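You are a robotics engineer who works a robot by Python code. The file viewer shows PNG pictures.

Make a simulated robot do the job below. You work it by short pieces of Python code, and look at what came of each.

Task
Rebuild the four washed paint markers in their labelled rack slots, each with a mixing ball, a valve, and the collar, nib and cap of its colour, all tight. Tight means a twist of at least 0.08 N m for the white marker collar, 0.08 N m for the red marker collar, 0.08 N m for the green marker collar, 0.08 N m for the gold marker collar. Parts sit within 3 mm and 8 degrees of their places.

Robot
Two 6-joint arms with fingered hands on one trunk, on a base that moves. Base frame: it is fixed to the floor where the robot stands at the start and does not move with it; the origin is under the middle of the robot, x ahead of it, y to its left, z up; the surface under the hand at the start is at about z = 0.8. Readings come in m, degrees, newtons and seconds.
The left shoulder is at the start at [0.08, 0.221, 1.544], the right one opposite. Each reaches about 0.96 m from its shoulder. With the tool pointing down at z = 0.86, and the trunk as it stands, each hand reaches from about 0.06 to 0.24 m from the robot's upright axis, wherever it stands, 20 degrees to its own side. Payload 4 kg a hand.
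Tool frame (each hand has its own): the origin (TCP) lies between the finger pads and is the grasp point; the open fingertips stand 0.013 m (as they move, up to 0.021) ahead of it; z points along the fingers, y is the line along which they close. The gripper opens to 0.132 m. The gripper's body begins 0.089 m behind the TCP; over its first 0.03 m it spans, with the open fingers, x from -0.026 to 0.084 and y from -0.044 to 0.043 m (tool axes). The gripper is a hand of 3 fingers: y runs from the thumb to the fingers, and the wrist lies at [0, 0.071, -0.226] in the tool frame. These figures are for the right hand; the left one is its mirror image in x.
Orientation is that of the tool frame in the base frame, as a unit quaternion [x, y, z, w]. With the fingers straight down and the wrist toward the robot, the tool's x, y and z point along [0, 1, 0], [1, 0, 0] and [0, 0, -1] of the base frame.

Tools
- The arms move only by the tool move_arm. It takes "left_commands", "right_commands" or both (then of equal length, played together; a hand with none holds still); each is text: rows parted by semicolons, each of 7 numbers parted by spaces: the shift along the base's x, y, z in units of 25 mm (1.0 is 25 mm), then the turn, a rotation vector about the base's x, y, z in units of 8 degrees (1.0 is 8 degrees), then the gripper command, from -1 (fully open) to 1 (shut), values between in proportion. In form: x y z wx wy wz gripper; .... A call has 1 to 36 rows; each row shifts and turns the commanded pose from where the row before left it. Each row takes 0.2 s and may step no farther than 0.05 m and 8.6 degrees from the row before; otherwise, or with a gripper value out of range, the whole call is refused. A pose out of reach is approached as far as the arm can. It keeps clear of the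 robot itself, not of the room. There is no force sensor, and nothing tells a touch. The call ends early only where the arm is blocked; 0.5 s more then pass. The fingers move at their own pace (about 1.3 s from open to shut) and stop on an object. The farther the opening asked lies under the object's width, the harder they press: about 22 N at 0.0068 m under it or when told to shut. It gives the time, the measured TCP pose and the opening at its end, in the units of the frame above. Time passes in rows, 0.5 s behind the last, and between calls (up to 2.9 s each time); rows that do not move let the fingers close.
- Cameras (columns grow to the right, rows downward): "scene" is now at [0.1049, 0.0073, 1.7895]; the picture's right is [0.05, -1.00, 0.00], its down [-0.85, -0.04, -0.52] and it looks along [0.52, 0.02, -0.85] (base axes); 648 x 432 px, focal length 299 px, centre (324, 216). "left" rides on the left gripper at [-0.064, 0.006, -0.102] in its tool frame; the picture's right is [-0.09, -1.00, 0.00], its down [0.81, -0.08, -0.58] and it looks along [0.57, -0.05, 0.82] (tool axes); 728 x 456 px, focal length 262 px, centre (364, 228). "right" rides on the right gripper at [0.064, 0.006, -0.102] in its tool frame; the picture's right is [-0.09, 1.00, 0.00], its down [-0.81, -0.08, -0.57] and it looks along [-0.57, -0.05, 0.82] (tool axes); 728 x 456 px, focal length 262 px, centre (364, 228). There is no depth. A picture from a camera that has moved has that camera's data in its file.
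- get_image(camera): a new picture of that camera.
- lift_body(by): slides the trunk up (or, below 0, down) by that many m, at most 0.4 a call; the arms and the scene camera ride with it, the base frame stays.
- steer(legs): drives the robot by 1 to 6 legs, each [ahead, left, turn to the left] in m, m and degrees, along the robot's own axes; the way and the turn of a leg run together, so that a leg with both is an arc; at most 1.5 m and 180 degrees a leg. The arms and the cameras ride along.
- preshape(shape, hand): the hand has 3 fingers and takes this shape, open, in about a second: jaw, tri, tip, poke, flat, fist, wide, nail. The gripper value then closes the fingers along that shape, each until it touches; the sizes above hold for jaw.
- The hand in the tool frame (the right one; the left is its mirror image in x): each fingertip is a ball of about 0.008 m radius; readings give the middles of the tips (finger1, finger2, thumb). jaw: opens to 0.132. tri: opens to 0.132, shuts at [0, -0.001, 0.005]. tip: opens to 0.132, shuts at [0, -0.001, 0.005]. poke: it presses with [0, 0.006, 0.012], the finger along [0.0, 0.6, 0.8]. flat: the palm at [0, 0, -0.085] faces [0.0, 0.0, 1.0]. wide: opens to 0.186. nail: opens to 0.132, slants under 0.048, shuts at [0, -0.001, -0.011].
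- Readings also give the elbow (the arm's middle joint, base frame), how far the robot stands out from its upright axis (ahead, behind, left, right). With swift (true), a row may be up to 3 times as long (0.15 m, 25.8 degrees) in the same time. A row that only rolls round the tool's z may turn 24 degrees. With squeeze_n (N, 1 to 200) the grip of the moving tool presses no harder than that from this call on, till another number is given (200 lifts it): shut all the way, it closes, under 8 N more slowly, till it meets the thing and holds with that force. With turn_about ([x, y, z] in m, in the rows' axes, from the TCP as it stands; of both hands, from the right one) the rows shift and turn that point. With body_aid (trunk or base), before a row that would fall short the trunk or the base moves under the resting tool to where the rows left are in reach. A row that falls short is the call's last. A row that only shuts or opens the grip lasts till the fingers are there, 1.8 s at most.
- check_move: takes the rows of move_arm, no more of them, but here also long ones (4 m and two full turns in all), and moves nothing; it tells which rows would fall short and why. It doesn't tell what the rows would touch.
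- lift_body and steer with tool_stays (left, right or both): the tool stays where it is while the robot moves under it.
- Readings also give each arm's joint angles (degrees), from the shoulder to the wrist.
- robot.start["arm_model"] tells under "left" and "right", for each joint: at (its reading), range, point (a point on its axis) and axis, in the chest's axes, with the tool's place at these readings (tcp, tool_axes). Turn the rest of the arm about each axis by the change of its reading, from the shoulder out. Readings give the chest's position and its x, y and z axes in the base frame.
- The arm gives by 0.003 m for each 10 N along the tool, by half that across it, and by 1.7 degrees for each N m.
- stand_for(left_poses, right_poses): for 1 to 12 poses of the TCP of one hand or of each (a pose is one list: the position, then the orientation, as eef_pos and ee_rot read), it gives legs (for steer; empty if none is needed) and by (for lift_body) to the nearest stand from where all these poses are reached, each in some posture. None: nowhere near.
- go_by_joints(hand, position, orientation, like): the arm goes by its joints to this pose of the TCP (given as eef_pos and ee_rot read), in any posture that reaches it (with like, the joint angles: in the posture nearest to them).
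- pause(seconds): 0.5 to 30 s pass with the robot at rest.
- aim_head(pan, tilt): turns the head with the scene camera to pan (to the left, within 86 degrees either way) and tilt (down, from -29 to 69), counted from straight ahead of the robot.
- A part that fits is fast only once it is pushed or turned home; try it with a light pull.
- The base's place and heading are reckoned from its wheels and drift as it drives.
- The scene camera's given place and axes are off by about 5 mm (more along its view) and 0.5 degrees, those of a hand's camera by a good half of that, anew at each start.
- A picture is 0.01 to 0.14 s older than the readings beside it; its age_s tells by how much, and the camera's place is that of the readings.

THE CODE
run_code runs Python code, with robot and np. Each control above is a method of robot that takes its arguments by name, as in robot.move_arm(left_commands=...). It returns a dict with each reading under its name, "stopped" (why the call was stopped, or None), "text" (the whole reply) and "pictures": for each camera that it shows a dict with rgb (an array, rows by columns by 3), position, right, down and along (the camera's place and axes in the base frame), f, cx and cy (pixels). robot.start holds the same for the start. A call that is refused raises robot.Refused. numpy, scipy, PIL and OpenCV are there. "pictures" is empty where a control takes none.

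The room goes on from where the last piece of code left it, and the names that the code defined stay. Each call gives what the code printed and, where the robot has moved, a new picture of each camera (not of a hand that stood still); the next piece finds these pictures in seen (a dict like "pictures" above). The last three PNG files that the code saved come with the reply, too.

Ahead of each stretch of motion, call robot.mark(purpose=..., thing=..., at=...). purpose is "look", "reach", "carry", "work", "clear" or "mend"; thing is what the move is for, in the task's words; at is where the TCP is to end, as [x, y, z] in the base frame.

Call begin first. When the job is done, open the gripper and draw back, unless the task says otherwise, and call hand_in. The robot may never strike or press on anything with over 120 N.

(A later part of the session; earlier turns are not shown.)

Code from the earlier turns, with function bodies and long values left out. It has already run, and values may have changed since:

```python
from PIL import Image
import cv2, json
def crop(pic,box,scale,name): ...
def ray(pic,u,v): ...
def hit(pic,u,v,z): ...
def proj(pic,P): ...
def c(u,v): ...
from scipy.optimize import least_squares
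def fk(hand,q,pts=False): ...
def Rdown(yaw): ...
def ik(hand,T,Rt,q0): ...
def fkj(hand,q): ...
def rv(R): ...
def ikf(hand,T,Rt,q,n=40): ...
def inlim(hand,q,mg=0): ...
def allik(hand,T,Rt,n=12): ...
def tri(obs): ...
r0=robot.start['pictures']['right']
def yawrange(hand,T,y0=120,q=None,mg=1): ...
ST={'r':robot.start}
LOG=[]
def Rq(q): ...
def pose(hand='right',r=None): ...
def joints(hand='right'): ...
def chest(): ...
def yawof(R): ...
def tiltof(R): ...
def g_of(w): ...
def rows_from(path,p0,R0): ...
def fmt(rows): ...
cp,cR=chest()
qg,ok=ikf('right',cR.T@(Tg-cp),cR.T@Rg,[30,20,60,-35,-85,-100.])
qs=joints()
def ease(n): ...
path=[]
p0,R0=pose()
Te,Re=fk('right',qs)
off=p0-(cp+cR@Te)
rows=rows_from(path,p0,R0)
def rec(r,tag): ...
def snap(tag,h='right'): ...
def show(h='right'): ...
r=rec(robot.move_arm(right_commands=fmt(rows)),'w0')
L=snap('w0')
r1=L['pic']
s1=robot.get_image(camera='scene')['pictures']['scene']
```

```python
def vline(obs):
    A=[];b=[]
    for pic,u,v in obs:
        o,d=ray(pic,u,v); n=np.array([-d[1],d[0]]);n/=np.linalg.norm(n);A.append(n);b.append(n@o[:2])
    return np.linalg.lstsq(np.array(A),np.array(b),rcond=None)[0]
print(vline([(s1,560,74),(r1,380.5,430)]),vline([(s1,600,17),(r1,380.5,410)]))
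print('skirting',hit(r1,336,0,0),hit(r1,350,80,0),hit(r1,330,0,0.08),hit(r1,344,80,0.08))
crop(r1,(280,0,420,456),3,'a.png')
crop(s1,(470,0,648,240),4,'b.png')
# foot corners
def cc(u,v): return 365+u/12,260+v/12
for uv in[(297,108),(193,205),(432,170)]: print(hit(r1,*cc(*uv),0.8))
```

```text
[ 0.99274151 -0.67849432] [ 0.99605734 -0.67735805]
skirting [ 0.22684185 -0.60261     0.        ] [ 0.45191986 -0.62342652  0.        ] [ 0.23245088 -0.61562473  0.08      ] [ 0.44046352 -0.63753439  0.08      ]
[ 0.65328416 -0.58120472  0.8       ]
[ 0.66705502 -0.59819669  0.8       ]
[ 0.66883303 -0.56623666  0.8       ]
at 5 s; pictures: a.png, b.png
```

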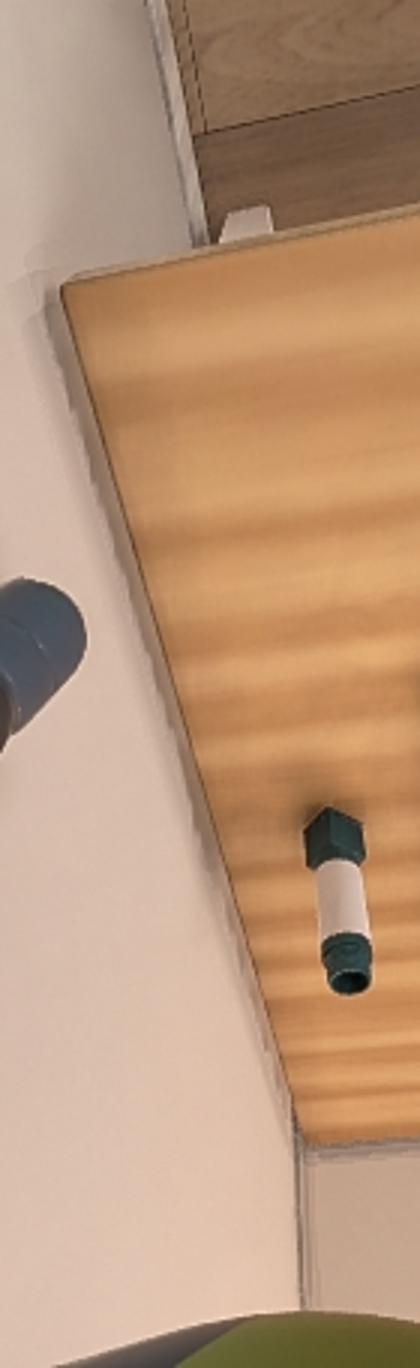

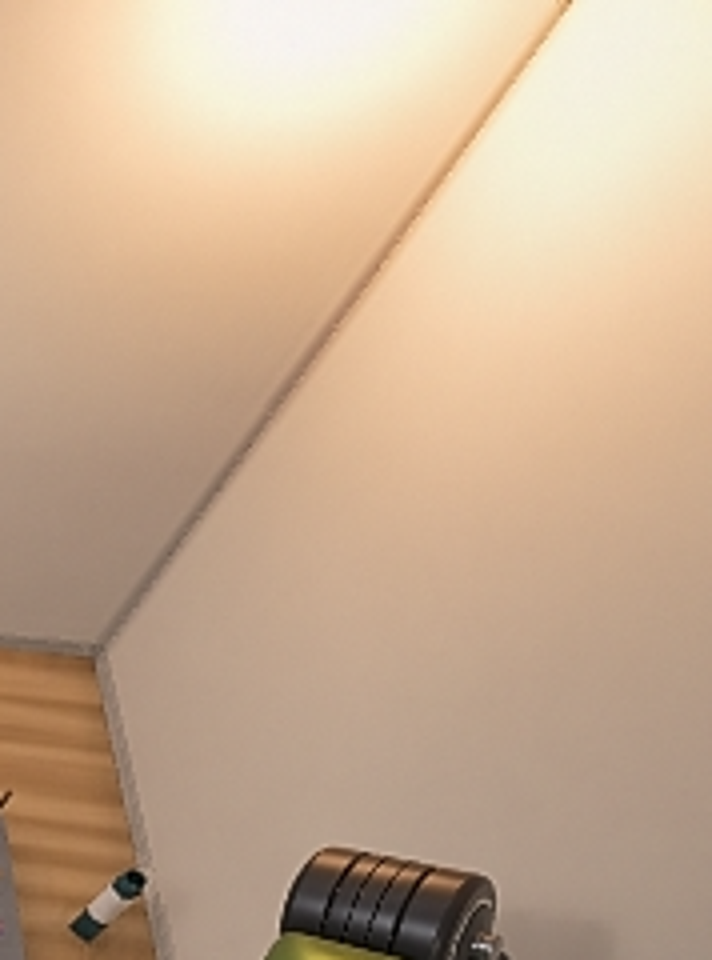

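```python
robot.mark(purpose='reach',thing='white marker barrel',at=[0.668,-0.582,0.872])
r=rec(robot.steer(legs=[[0.22,0.02,0]]),'w1'); show(); print(r['robot x, y, heading'],r['stands out'])
L=snap('w1')
```

```text
t 7.7 stop None p [ 0.6388 -0.5487  0.9969] yaw 79.9 tilt 0.23 w 0.0601 q [  37.6   11.3   91.6  -35.   -83.2 -119.7] chest [0.2154, 0.0197, 1.5441]
[0.2163, 0.0231, -0.6] [0.498, 0.29, 0.789, 0.639]
at 8 s; pictures: scene, right, left
```

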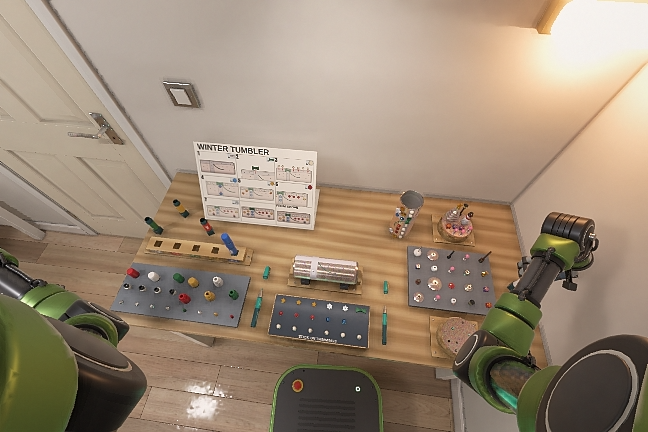

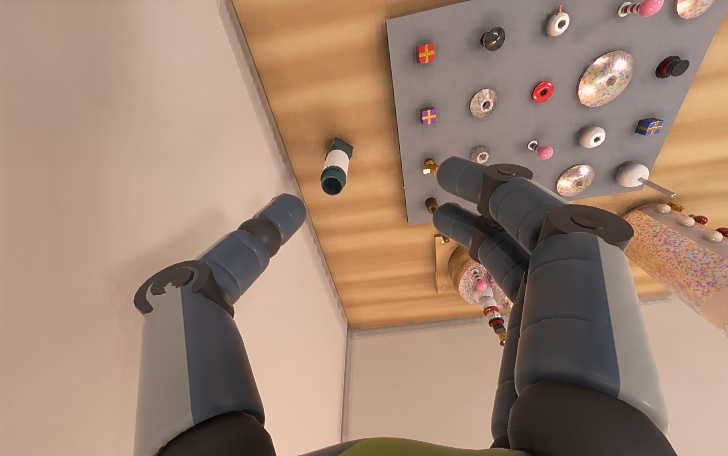

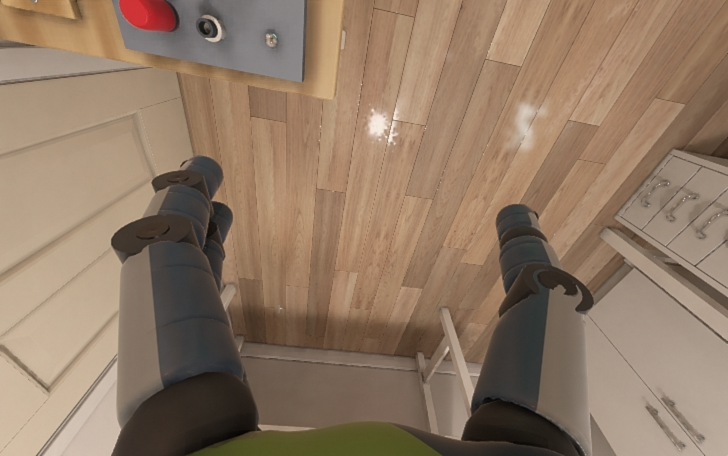

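```python
def zoom(pic,u,v,hw,hh=None,scale=None,name='a.png',marks=(),grid=5,gamma=1.0):
    hh=hh or hw; scale=scale or max(1,int(900/(2*max(hw,hh))))
    u0,v0=int(round(u-hw)),int(round(v-hh))
    im=Image.fromarray(pic['rgb']).crop((u0,v0,u0+2*hw,v0+2*hh)).resize((2*hw*scale,2*hh*scale),Image.BICUBIC)
    a=np.array(im)
    if gamma!=1: a=(255*(a/255.)**gamma).astype(np.uint8)
    a=np.ascontiguousarray(a)
    if grid:
        for x in range((u0//grid+1)*grid,u0+2*hw,grid):
            X=(x-u0)*scale; cv2.line(a,(X,0),(X,8),(255,255,0),1)
            if x%(2*grid)==0: cv2.putText(a,str(x),(X-14,22),0,0.42,(255,255,0),1)
        for y in range((v0//grid+1)*grid,v0+2*hh,grid):
            Y=(y-v0)*scale; cv2.line(a,(0,Y),(8,Y),(255,255,0),1)
            if y%(2*grid)==0: cv2.putText(a,str(y),(10,Y+4),0,0.42,(255,255,0),1)
    for m in marks:
        m=np.atleast_2d(m); q=((m-[u0,v0])*scale*16).astype(np.int32)
        if len(q)==1: cv2.drawMarker(a,tuple((q[0]//16).tolist()),(0,255,255),cv2.MARKER_CROSS,10,1)
        else: cv2.polylines(a,[q.reshape(-1,1,2)],False,(0,255,255),1,cv2.LINE_AA,4)
    if name: Image.fromarray(a).save(name)
    print('zoom origin',u0,v0,'scale',scale)
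    return a
r2=L['pic']
zoom(r2,337,166,36,gamma=0.7);
```

```text
zoom origin 301 130 scale 12
at 8 s; pictures: a.png
```

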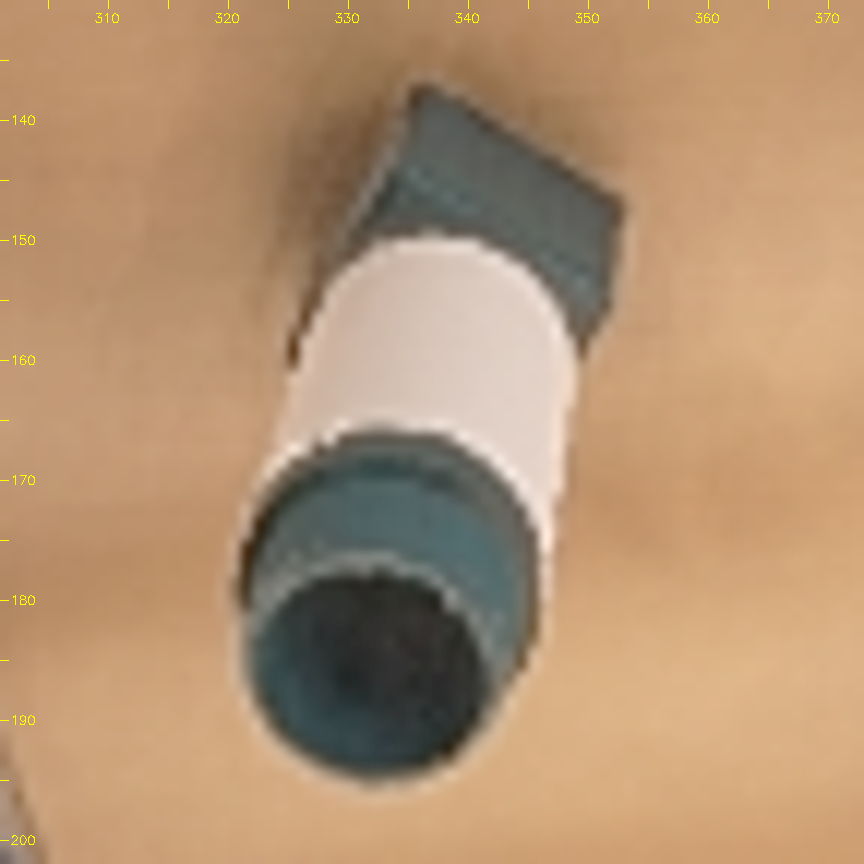

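```python
print(tri([(r1,396.5,327.3),(r2,331.9,185.9)]))
print(tri([(r1,*cc(297,108)),(r2,336,136.7)]),tri([(r1,*cc(432,170)),(r2,353.2,147)]))
a=hit(r2,336,136.7,.8);b=hit(r2,353.2,147,.8);print(a,b,np.linalg.norm(b-a),np.degrees(np.arctan2(*(b-a)[1::-1])))
e=(b-a)/np.linalg.norm(b-a); n=np.array([e[1],-e[0],0]); print('centre',(a+b)/2+n*np.linalg.norm(b-a)/2)
for z in(.885,.89,.895): print(hit(r2,331.9,185.9,z), np.linalg.norm(hit(r2,320.8,185.9,z)-hit(r2,343,185.9,z)))
print('body dia',np.linalg.norm(hit(r2,320.8,178,.875)-hit(r2,346.2,178,.875)))
print('wall',hit(r2,232,0,.8),hit(r2,349,330,.8))
```

```text
(array([ 0.66443621, -0.58232306,  0.8956138 ]), [0.0001, 0.0001])
(array([ 0.64834301, -0.58096385,  0.80526892]), [0.0004, 0.0004]) (array([ 0.66456702, -0.56623591,  0.80429543]), [0.0003, 0.0003])
[ 0.64967116 -0.58226914  0.8       ] [ 0.66587947 -0.56706159  0.8       ] 0.022225640609994837 43.175443979181665
centre [ 0.66537909 -0.58276952  0.8       ]
[ 0.66897954 -0.58496009  0.885     ] 0.01987781217076083
[ 0.66683048 -0.5836713   0.89      ] 0.01941337730695799
[ 0.66468143 -0.58238252  0.895     ] 0.01894894244315518
body dia 0.023364049740312712
wall [ 0.51568674 -0.63123726  0.8       ] [ 0.99952837 -0.67626397  0.8       ]
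at 8 s; pictures: none, as the robot has not moved
```

```python
from scipy.spatial.transform import Slerp
G={'right':g_of(0.06),'left':-1.0}
CMD={}
HIST=[]
def build(p0,R0,g0,wps,smooth=True):
    """wps: list of dict(p,R,g,v (m/row),n). piecewise linear, one row list"""
    path=[];p,R,g=p0,R0,g0
    for w in wps:
        P=np.array(w.get('p',p),float);Rn=w.get('R',R);gn=w.get('g',g)
        d=np.linalg.norm(P-p);r=rv(Rn@R.T);ang=np.degrees(np.linalg.norm(r))
        n=w.get('n') or max(1,int(np.ceil(max(d/w.get('v',0.03),ang/w.get('wv',6.5)))))
        ts=ease(n) if (w.get('ease',smooth) and n>2) else np.arange(1,n+1)/n
        for t in ts:
            gg=gn if w.get('gnow') else g+(gn-g)*t
            path.append((p+(P-p)*t,cv2.Rodrigues(r*t)[0]@R,gg))
        p,R,g=P,Rn,gn
    return path
def play(path,hand='right',p0=None,R0=None,tag='',check=False,**kw):
    if p0 is None: p0,R0=pose(hand)
    rows=rows_from(path,p0,R0)
    if check:
        for i in range(0,1): print(robot.check_move(**{hand+'_commands':fmt(rows[:36])})['text'])
        return
    assert len(rows)<=36,len(rows)
    r=robot.move_arm(**{hand+'_commands':fmt(rows)},**kw); ST['r']=r; G[hand]=path[-1][2]
    p,R=pose(hand); HIST.append(dict(tag=tag,p0=p0,R0=R0,pc=path[-1][0],Rc=path[-1][1],p=p,R=R))
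    CMD[hand]=(path[-1][0],path[-1][1])
    print(tag,'rows',len(rows),'err mm',((p-path[-1][0])*1000).round(1),'deg',np.degrees(rv(R@path[-1][1].T)).round(2)); show(hand)
    return r
def mv(wps,hand='right',tag='',check=False,frm='meas',**kw):
    p0,R0=pose(hand) if frm=='meas' else CMD[hand]
    return play(build(p0,R0,G[hand],wps),hand,p0,R0,tag,check,**kw)
W=[dict(p=[0.6647,-0.580,0.925],R=Rdown(38),g=g_of(0.044))]
mv(W+[dict(p=[0.6647,-0.582,0.868])],check=True)
```

```text
every row is in reach
right fingertips at the last pose, as now bent (base frame): [[0.687, -0.55, 0.863], [0.702, -0.569, 0.863], [0.634, -0.606, 0.864]]
at 8 s; pictures: scene
```

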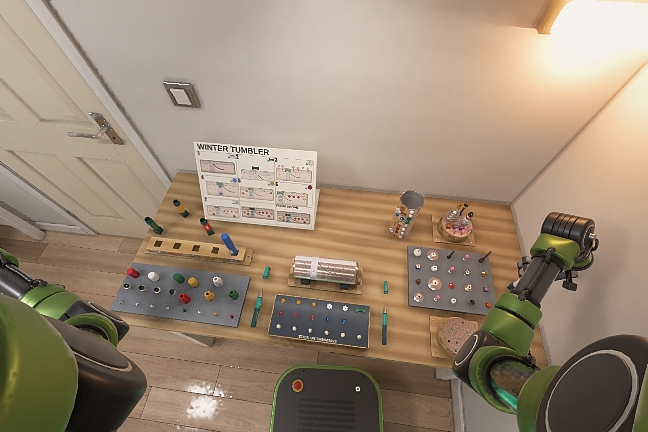

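```python
print('stick top',tri([(r0,280+941/5,270+677/5),(r1,467,347)]),'base',tri([(r0,280+888/5,270+490/5),(r1,455,310),(r2,431,203)]))
robot.mark(purpose='reach',thing='white marker barrel',at=[0.665,-0.582,0.868])
mv(W,tag='w2'); L=snap('w2')
```

```text
stick top (array([ 0.75890529, -0.49430068,  0.88613128]), [0.004, 0.004]) base (array([ 0.75770014, -0.49234999,  0.81583467]), [0.0032, 0.0006, 0.0037])
w2 rows 7 err mm [-0.4 -1.2  0.7] deg [-0.   -0.    0.15]
t 9.8 stop None p [ 0.6643 -0.5812  0.9257] yaw 38.2 tilt 0.00 w 0.0448 q [ 38.   27.6  55.7 -38.6 -93.4 -75.3] chest [0.2175, 0.0188, 1.5445]
at 10 s; pictures: scene, right
```

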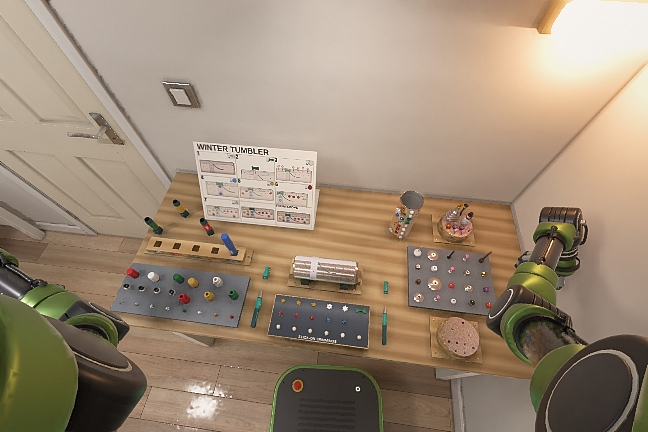

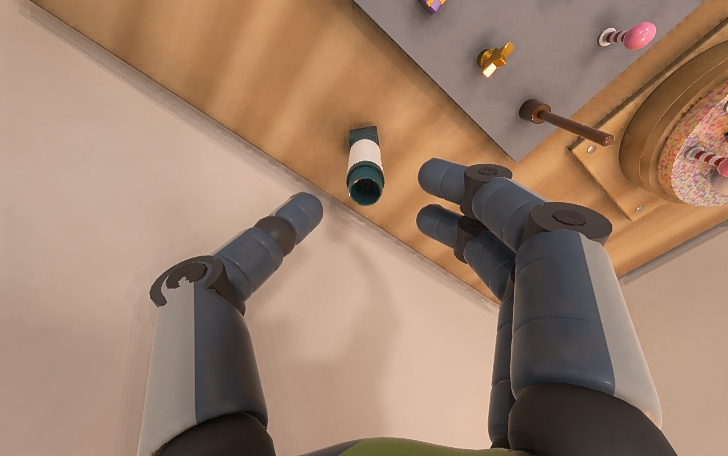

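```python
r3=L['pic']
def circle3(C,r,n=60,R=np.eye(3)):
    t=np.linspace(0,2*np.pi,n); return np.array(C)+ (np.c_[np.cos(t),np.sin(t),0*t]*r)@R.T
def projn(pic,P): return np.array([proj(pic,x) for x in P])
def sphere_outline(pic,C,r):
    o=np.array(pic['position']);d=C-o;D=np.linalg.norm(d);d/=D
    a=np.cross(d,[0,0,1.]);a/=np.linalg.norm(a);b=np.cross(d,a)
    t=np.linspace(0,2*np.pi,50);rr=r*np.sqrt(1-r*r/D/D)
    return projn(pic,C-d*r*r/D+rr*(np.outer(np.cos(t),a)+np.outer(np.sin(t),b)))
mk=[sphere_outline(r3,L['p']+L['R']@t,0.008) for t in L['tips']]
mk.append(projn(r3,circle3([0.6647,-0.5825,0.895],0.0092)))
print(L['tips'])
zoom(r3,372,185,100,70,scale=6,marks=mk,gamma=0.7,grid=10);
zoom(r3,366,166,44,gamma=0.7,name='b.png');
```

```text
[[ 0.0118  0.0299  0.0051]
 [-0.0116  0.0301  0.0051]
 [ 0.0002 -0.0304  0.0046]]
zoom origin 272 115 scale 6
zoom origin 322 122 scale 10
at 10 s; pictures: a.png, b.png
```

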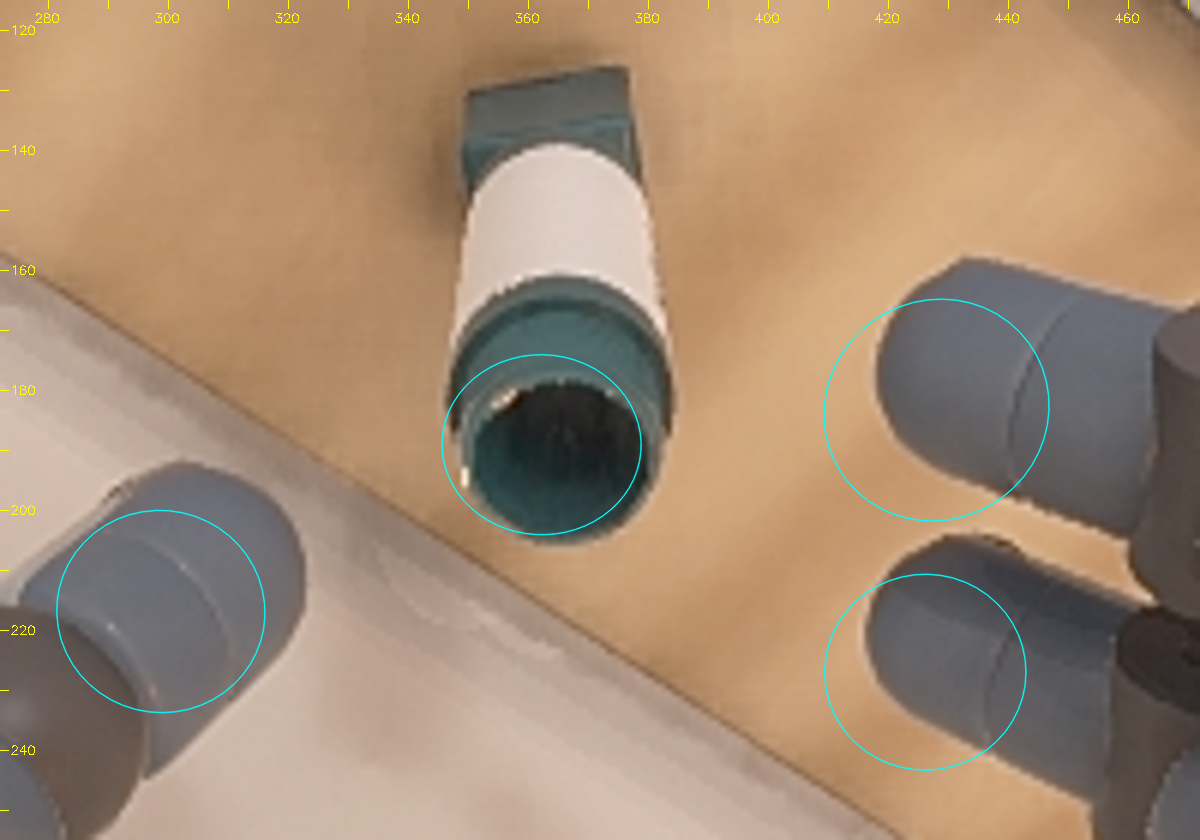

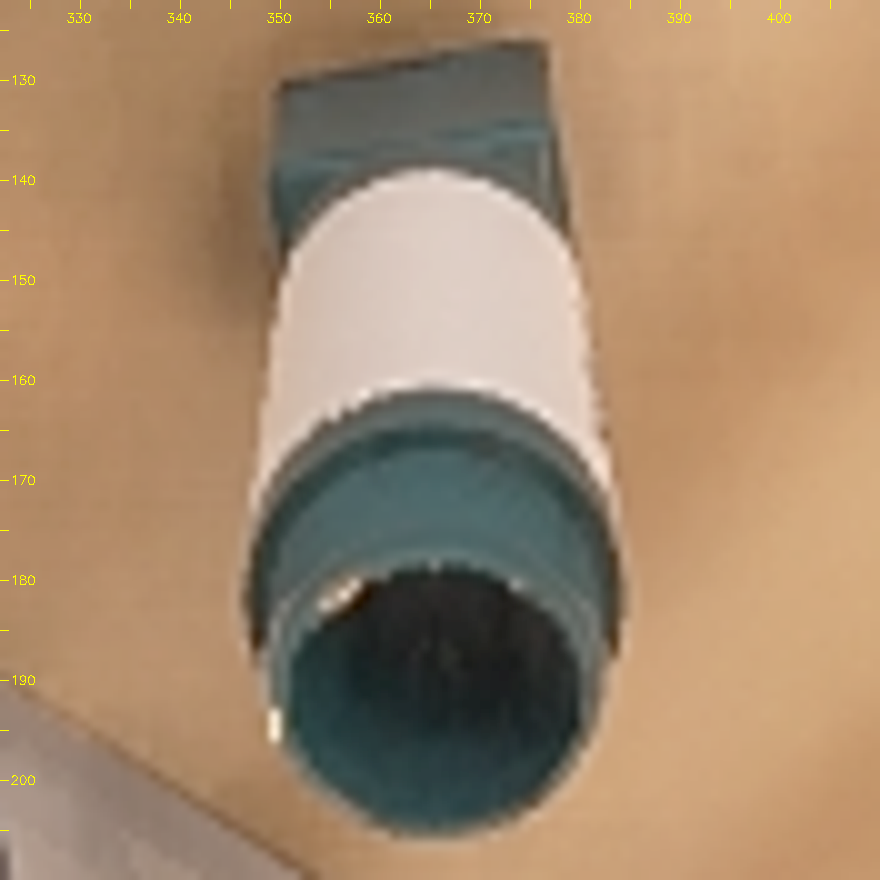

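```python
def campose(pic): return np.array(pic['position'],float),np.c_[pic['right'],pic['down'],pic['along']].astype(float)
def orth(R):
    U,_,Vt=np.linalg.svd(R); return U@Vt
for l in LOG:
    o,Rc=campose(l['pic']); print(l['tag'],(l['R'].T@(o-l['p'])*1000).round(2),(l['R'].T@Rc).round(4).ravel())
p_,R_=pose('right',robot.start); o,Rc=campose(r0); print((R_.T@(o-p_)*1000).round(2),(R_.T@Rc).round(4).ravel())
zoom(r2,540,130,190,130,scale=3,name='a.png',grid=10);
zoom(r3,540,130,190,130,scale=3,name='b.png',grid=10);
```

```text
w0 [  64.72    6.64 -102.14] [-0.0942 -0.8146 -0.5725  0.9956 -0.0779 -0.0526 -0.0018 -0.5749  0.8182]
w1 [  64.56    7.74 -101.85] [-0.0935 -0.8142 -0.5731  0.9956 -0.0771 -0.0528 -0.0013 -0.5755  0.8178]
w2 [  64.19    6.68 -100.6 ] [-0.0924 -0.816  -0.5707  0.9957 -0.0754 -0.0535  0.0006 -0.5732  0.8195]
[  64.32    5.52 -100.7 ] [-0.0912 -0.8155 -0.5714  0.9958 -0.0757 -0.0508 -0.0019 -0.5737  0.8191]
zoom origin 350 0 scale 3
zoom origin 350 0 scale 3
at 10 s; pictures: a.png, b.png
```

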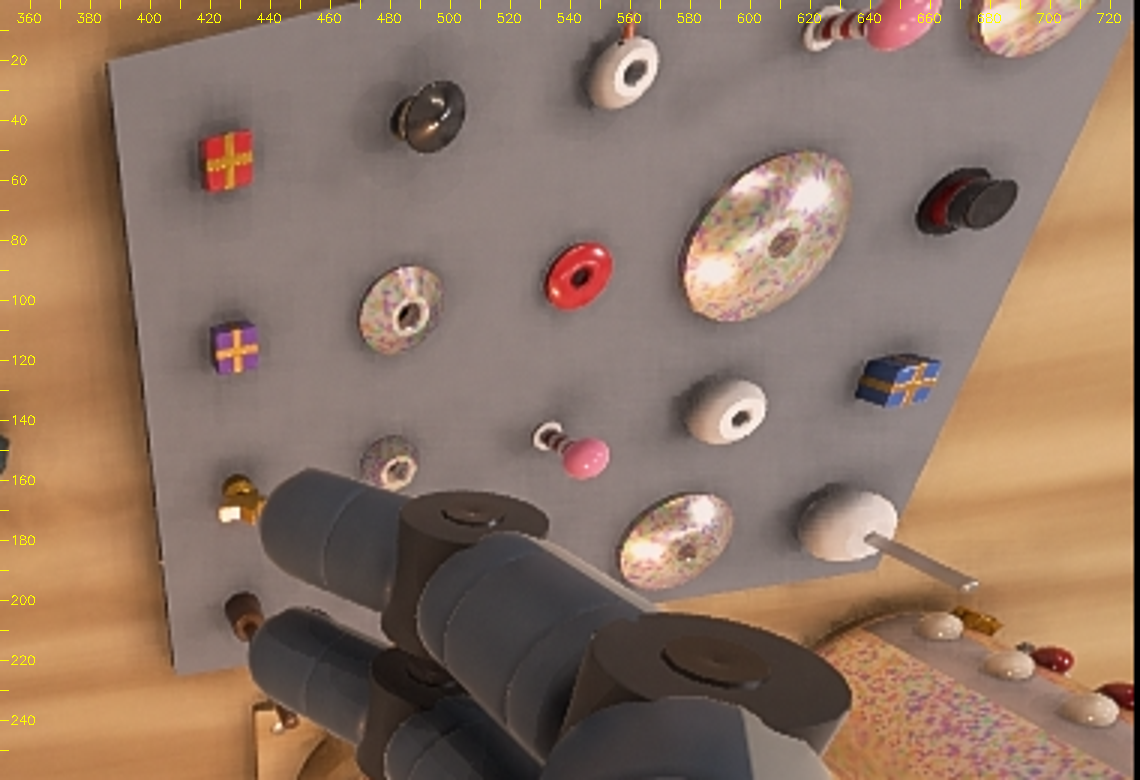

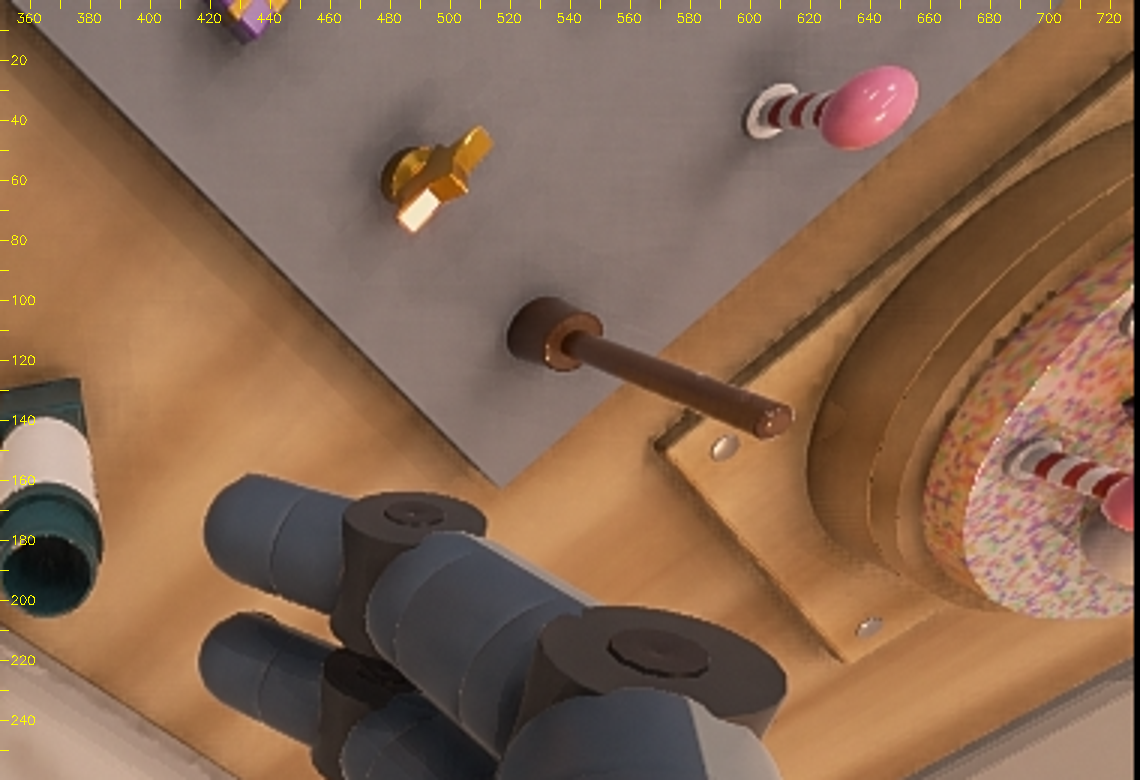

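```python
MOUNT_t=np.array([0.0644,0.0064,-0.1015])
MOUNT_R=orth(np.array([[-0.0928,-0.8151,-0.5719],[0.9957,-0.0765,-0.0524],[-0.0011,-0.5743,0.8186]]))
DELTA=np.zeros(6)  # camera-frame translation, rotvec
def cal(pic,d=None):
    d=DELTA if d is None else d
    o,Rc=campose(pic);Rc=orth(Rc); o2=o+Rc@d[:3]; R2=Rc@cv2.Rodrigues(np.array(d[3:6],float))[0]
    return dict(rgb=pic['rgb'],position=o2,right=R2[:,0],down=R2[:,1],along=R2[:,2],f=pic['f'],cx=pic['cx'],cy=pic['cy'])
def toolpose(pic):
    o,Rc=campose(pic);R=orth(Rc)@MOUNT_R.T; return o-R@MOUNT_t,R
obs={'neck':[(r2,331.9,185.9),(r3,365.6,191.8)],'c1':[(r2,336,136.7),(r3,349.6,130.3)],'c2':[(r2,353.2,147),(r3,376.7,125.9)],
 'mat':[(r2,408.5,224.5),(r3,517,162)],'pink':[(r2,545.3,152.7),(r3,640,35.7)],'board':[(r2,434.5,234.5),(r3,568.5,148.5)]}
tipobs=[(436.5,176.5),(433,220.5),(305.7,208.7)]
def resid(x,usetips):
    d=x[:6];res=list(d[:3]/0.003)+list(d[3:]/np.radians(0.3))
    for i,(k,ob) in enumerate(obs.items()):
        for pic,u,v in ob: res+=list((proj(cal(pic,d),x[6+3*i:9+3*i])-[u,v])/0.5)
    if usetips:
        p,R=toolpose(r3)
        for t,uv in zip(L['tips'],tipobs): res+=list((proj(cal(r3,d),p+R@t)-uv)/[1.0,2.5])
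    return np.array(res)
x0=np.r_[np.zeros(6),np.concatenate([tri(o)[0] for o in obs.values()])]
for ut in(0,1):
    so=least_squares(resid,x0,args=(ut,),x_scale=0.001); cov=np.linalg.inv(so.jac.T@so.jac)
    print('delta mm',(so.x[:3]*1000).round(2),'tool',(MOUNT_R@so.x[:3]*1000).round(2),np.degrees(so.x[3:6]).round(2),'sd',(np.sqrt(np.diag(cov))[:9]*1000).round(2),'cost',so.cost)
    print(so.x[6:].reshape(-1,3).round(4)); print(so.fun.round(1))
print(toolpose(r3),L['p'])
```

```text
delta mm [  9.46 -21.82 -15.28] tool [25.64 11.89  0.01] [-2.32 -0.44 -0.08] sd [1.08 1.97 2.55 4.84 3.65 4.54 1.44 1.65 7.48] cost 91.19195429571299
[[      0.681       -0.5895       0.8347]
 [      0.6564      -0.5839       0.7342]
 [      0.6813      -0.5672       0.7202]
 [      0.9984      -0.5151       0.5189]
 [      0.4848      -0.584        1.2213]
 [ 264053.8362   34143.8588 -307002.3784]]
[ 3.2 -7.3 -5.1 -7.7 -1.5 -0.3 -1.2  2.5 -0.4 -2.   1.4 -1.5 -0.1  1.5  1.5 -1.5 -0.1  1.5 -0.1  0.2 -0.  -0.2  1.2  1.2 -1.7 -0.5  0.8  0.  -0.4  0.3]
delta mm [  3.76 -10.74  -9.85] tool [14.04  5.09 -1.9 ] [-3.13 -2.19  1.4 ] sd [0.61 0.76 1.13 3.3  3.78 4.42 0.89 1.26 3.1 ] cost 500.4539768333949
[[     0.671      -0.5925      0.8728]
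 [     0.6495     -0.5862      0.797 ]
 [     0.6686     -0.572       0.7923]
 [     0.8626     -0.5381      0.7107]
 [     0.4967     -0.5825      1.2105]
 [ 10205.255     718.8187 -11744.3409]]
[  1.3  -3.6  -3.3 -10.4  -7.3   4.7   2.   -5.6   1.2   4.    4.3  -5.3   0.1   5.    4.4  -5.1  -0.    4.7   0.5  -6.3   2.1   3.8   5.5   8.1  -9.7  -5.2  -1.6  -3.6   2.3   1.8 -11.6   6.3  -8.1
   4.    2.1   6.4]
(array([ 0.66444863, -0.58115704,  0.92471018]), array([[-0.6179994 ,  0.78617561, -0.00215771],
       [ 0.78617704,  0.61800128,  0.00027554],
       [ 0.00155009, -0.00152605, -0.99999763]])) [ 0.6643 -0.5812  0.9257]
at 10 s; pictures: none, as the robot has not moved
```

```python
obs.pop('pink')
for k,o in obs.items(): print(k,tri(o))
x0=np.r_[np.zeros(6),np.concatenate([tri(o)[0] for o in obs.values()])]
for ut in(0,1):
    so=least_squares(resid,x0,args=(ut,),x_scale=0.001); cov=np.linalg.pinv(so.jac.T@so.jac)
    print('delta mm',(so.x[:3]*1000).round(2),'tool',(MOUNT_R@so.x[:3]*1000).round(2),np.degrees(so.x[3:6]).round(2),'sd',(np.sqrt(np.diag(cov))[:9]*1000).round(2),'cost',so.cost)
    print(so.x[6:].reshape(-1,3).round(4)); print(so.fun.round(1))
```

```text
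neck (array([ 0.66809854, -0.58458997,  0.88879086]), [0.0009, 0.0009])
c1 (array([ 0.6521527 , -0.58431677,  0.79068411]), [0.0005, 0.0005])
c2 (array([ 0.67108112, -0.56967125,  0.78339916]), [0.0006, 0.0006])
mat (array([ 0.70865661, -0.52610896,  0.91464219]), [0.001, 0.001])
board (array([ 0.77627921, -0.49918987,  0.85030685]), [0.001, 0.001])
delta mm [-2.1   0.88  0.62] tool [-0.88 -2.19 -0.  ] [-0.17 -0.09 -0.06] sd [1.31 2.27 2.67 4.37 4.5  5.   1.37 1.11 5.56] cost 0.8478093466341685
[[ 0.6661 -0.5855  0.8943]
 [ 0.6501 -0.5846  0.8031]
 [ 0.6676 -0.5704  0.7984]
 [ 0.8025 -0.5274  0.7832]
 [ 0.8108 -0.4964  0.8084]]
[-0.7  0.3  0.2 -0.6 -0.3 -0.2 -0.   0.  -0.  -0.   0.3 -0.3 -0.   0.3 -0.   0.   0.  -0.   0.   0.1 -0.1 -0.  -0.3  0.5 -0.  -0.3]
delta mm [-3.07  2.64  1.58] tool [-2.77 -3.34 -0.22] [ 0.05 -0.08 -0.05] sd [0.61 0.82 1.   3.33 3.81 4.55 0.87 1.04 3.02] cost 2.07687255972056
[[ 0.6649 -0.5854  0.8987]
 [ 0.6494 -0.5849  0.8081]
 [ 0.6665 -0.5708  0.8041]
 [ 0.7926 -0.5289  0.7968]
 [ 0.8187 -0.4964  0.7987]]
[-1.   0.9  0.5  0.2 -0.3 -0.2  0.1 -0.3  0.1  0.2  0.3 -0.3 -0.   0.3 -0.1  0.1  0.  -0.1 -0.3 -0.2  0.2  0.  -0.3  0.5 -0.  -0.3 -0.6 -0.1  0.2  0.1  0.1  0.7]
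at 10 s; pictures: none, as the robot has not moved
```

```python
DELTA=so.x[:6].copy()
robot.mark(purpose='reach',thing='white marker barrel',at=[0.6634,-0.5867,0.872])
mv([dict(p=[0.6634,-0.5867,0.872],R=Rdown(38),v=0.014)],tag='w3'); L=snap('w3')
c3=cal(L['pic'])
zoom(c3,372,230,100,100,scale=5,marks=[projn(c3,circle3([0.665,-0.5855,0.897],0.009)),projn(c3,circle3([0.665,-0.5855,0.882],0.011))],gamma=0.7,grid=10);
print(toolpose(L['pic'])[0])
```

```text
w3 rows 4 err mm [-0.7  0.8 -1.2] deg [ 0.1   0.21 -0.21]
t 11.7 stop None p [ 0.6627 -0.5859  0.8708] yaw 37.8 tilt 0.23 w 0.0448 q [ 38.6  33.2  36.5 -39.  -82.8 -67. ] chest [0.2176, 0.0187, 1.5445]
zoom origin 272 130 scale 5
[ 0.66367616 -0.58627557  0.8708682 ]
at 12 s; pictures: scene, right, a.png
```

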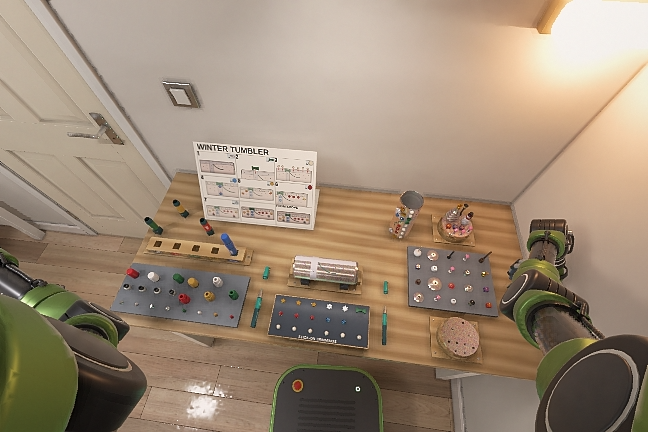

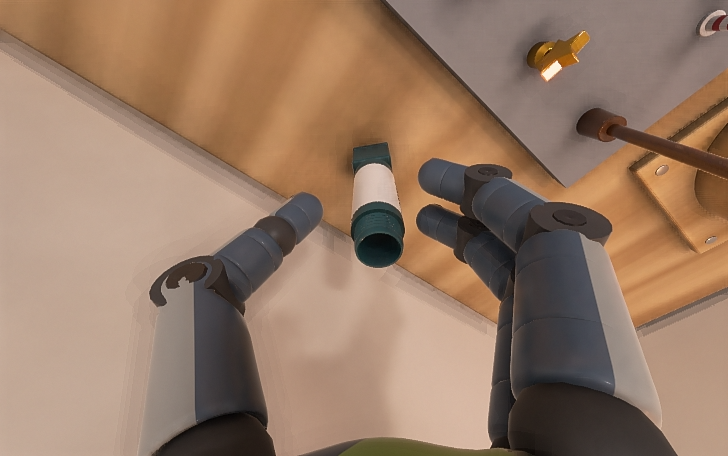

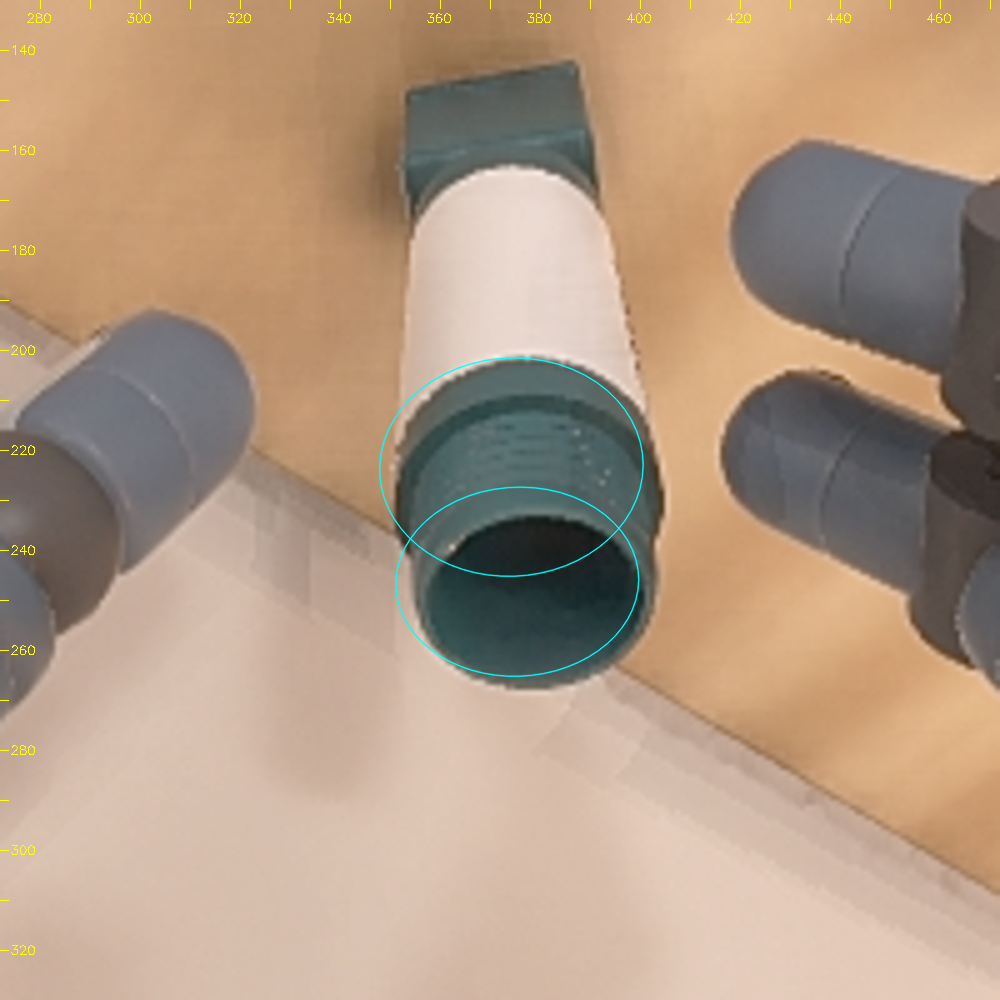

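```python
def grip(g,hand='right',tag='',**kw):
    r=robot.move_arm(**{hand+'_commands':f'0 0 0 0 0 0 {g:.4f}'},**kw); ST['r']=r; G[hand]=g; print(tag,r[hand+'_fingertips']); show(hand); return r
grip(1.0,squeeze_n=15); L=snap('w4')
c4=cal(L['pic'])
zoom(c4,372,210,90,90,scale=5,gamma=0.7,grid=10);
print(toolpose(L['pic'])[0])
```

```text
[[0.0115, 0.009, 0.0046], [-0.011, 0.0191, 0.0052], [0.0002, -0.0204, 0.0042]]
t 13.5 stop None p [ 0.6629 -0.5861  0.8711] yaw 37.8 tilt 0.11 w 0.0169 q [ 38.6  33.2  36.5 -39.  -82.8 -67. ] chest [0.2176, 0.0188, 1.5445]
zoom origin 282 120 scale 5
[ 0.66381571 -0.586537    0.87111461]
at 13 s; pictures: scene, right, a.png
```

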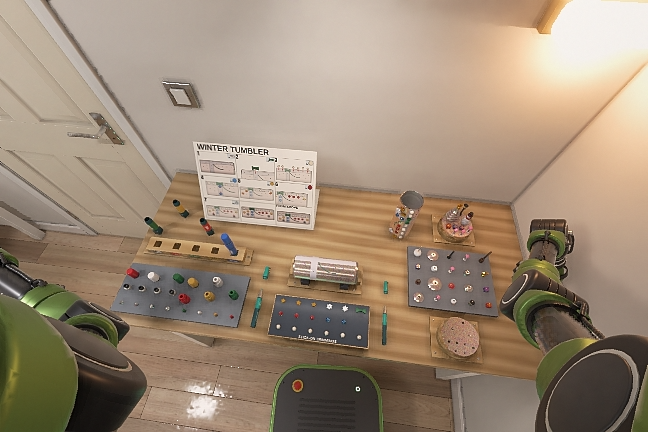

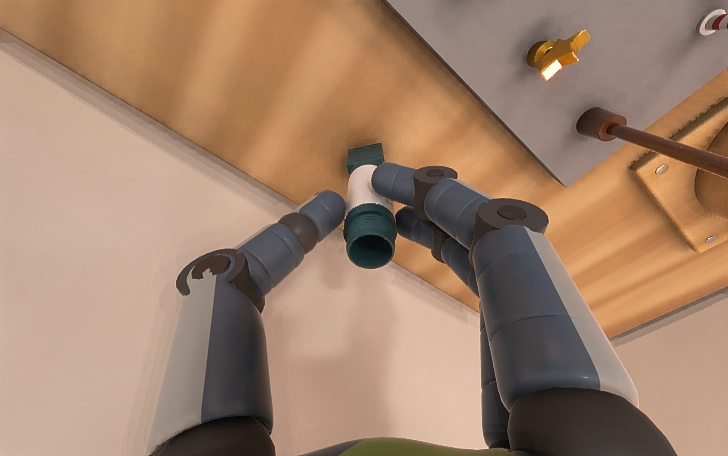

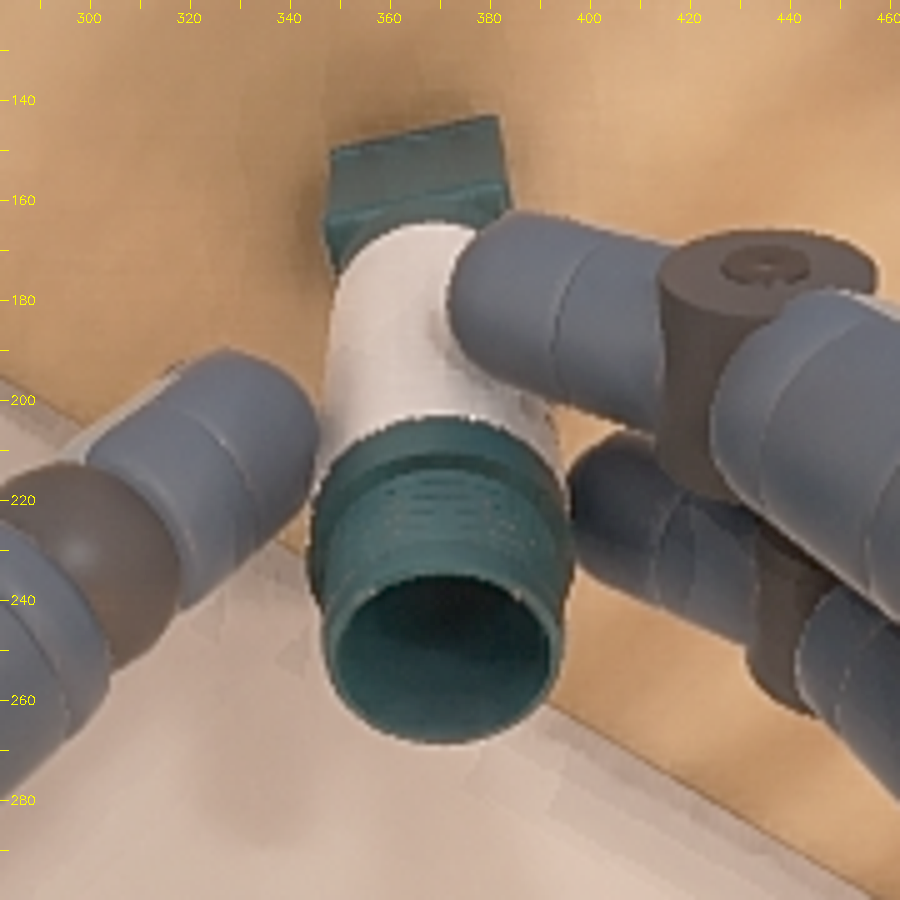

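```python
r4=LOG[-2]['pic']; r5=LOG[-1]['pic']
zoom(r4,378,205,70,70,scale=7,gamma=0.7,grid=5,name='a.png');
zoom(r4,600,125,128,125,scale=4,gamma=0.9,grid=10,name='b.png');
zoom(r0,364,200,200,70,scale=3,gamma=0.8,grid=10,name='c.png',marks=[sphere_outline(cal(r0),toolpose(r0)[0]+toolpose(r0)[1]@np.array(t),0.0085) for t in robot.start['right_fingertips']]);
```

```text
zoom origin 308 135 scale 7
zoom origin 472 0 scale 4
zoom origin 164 130 scale 3
at 13 s; pictures: a.png, b.png, c.png
```

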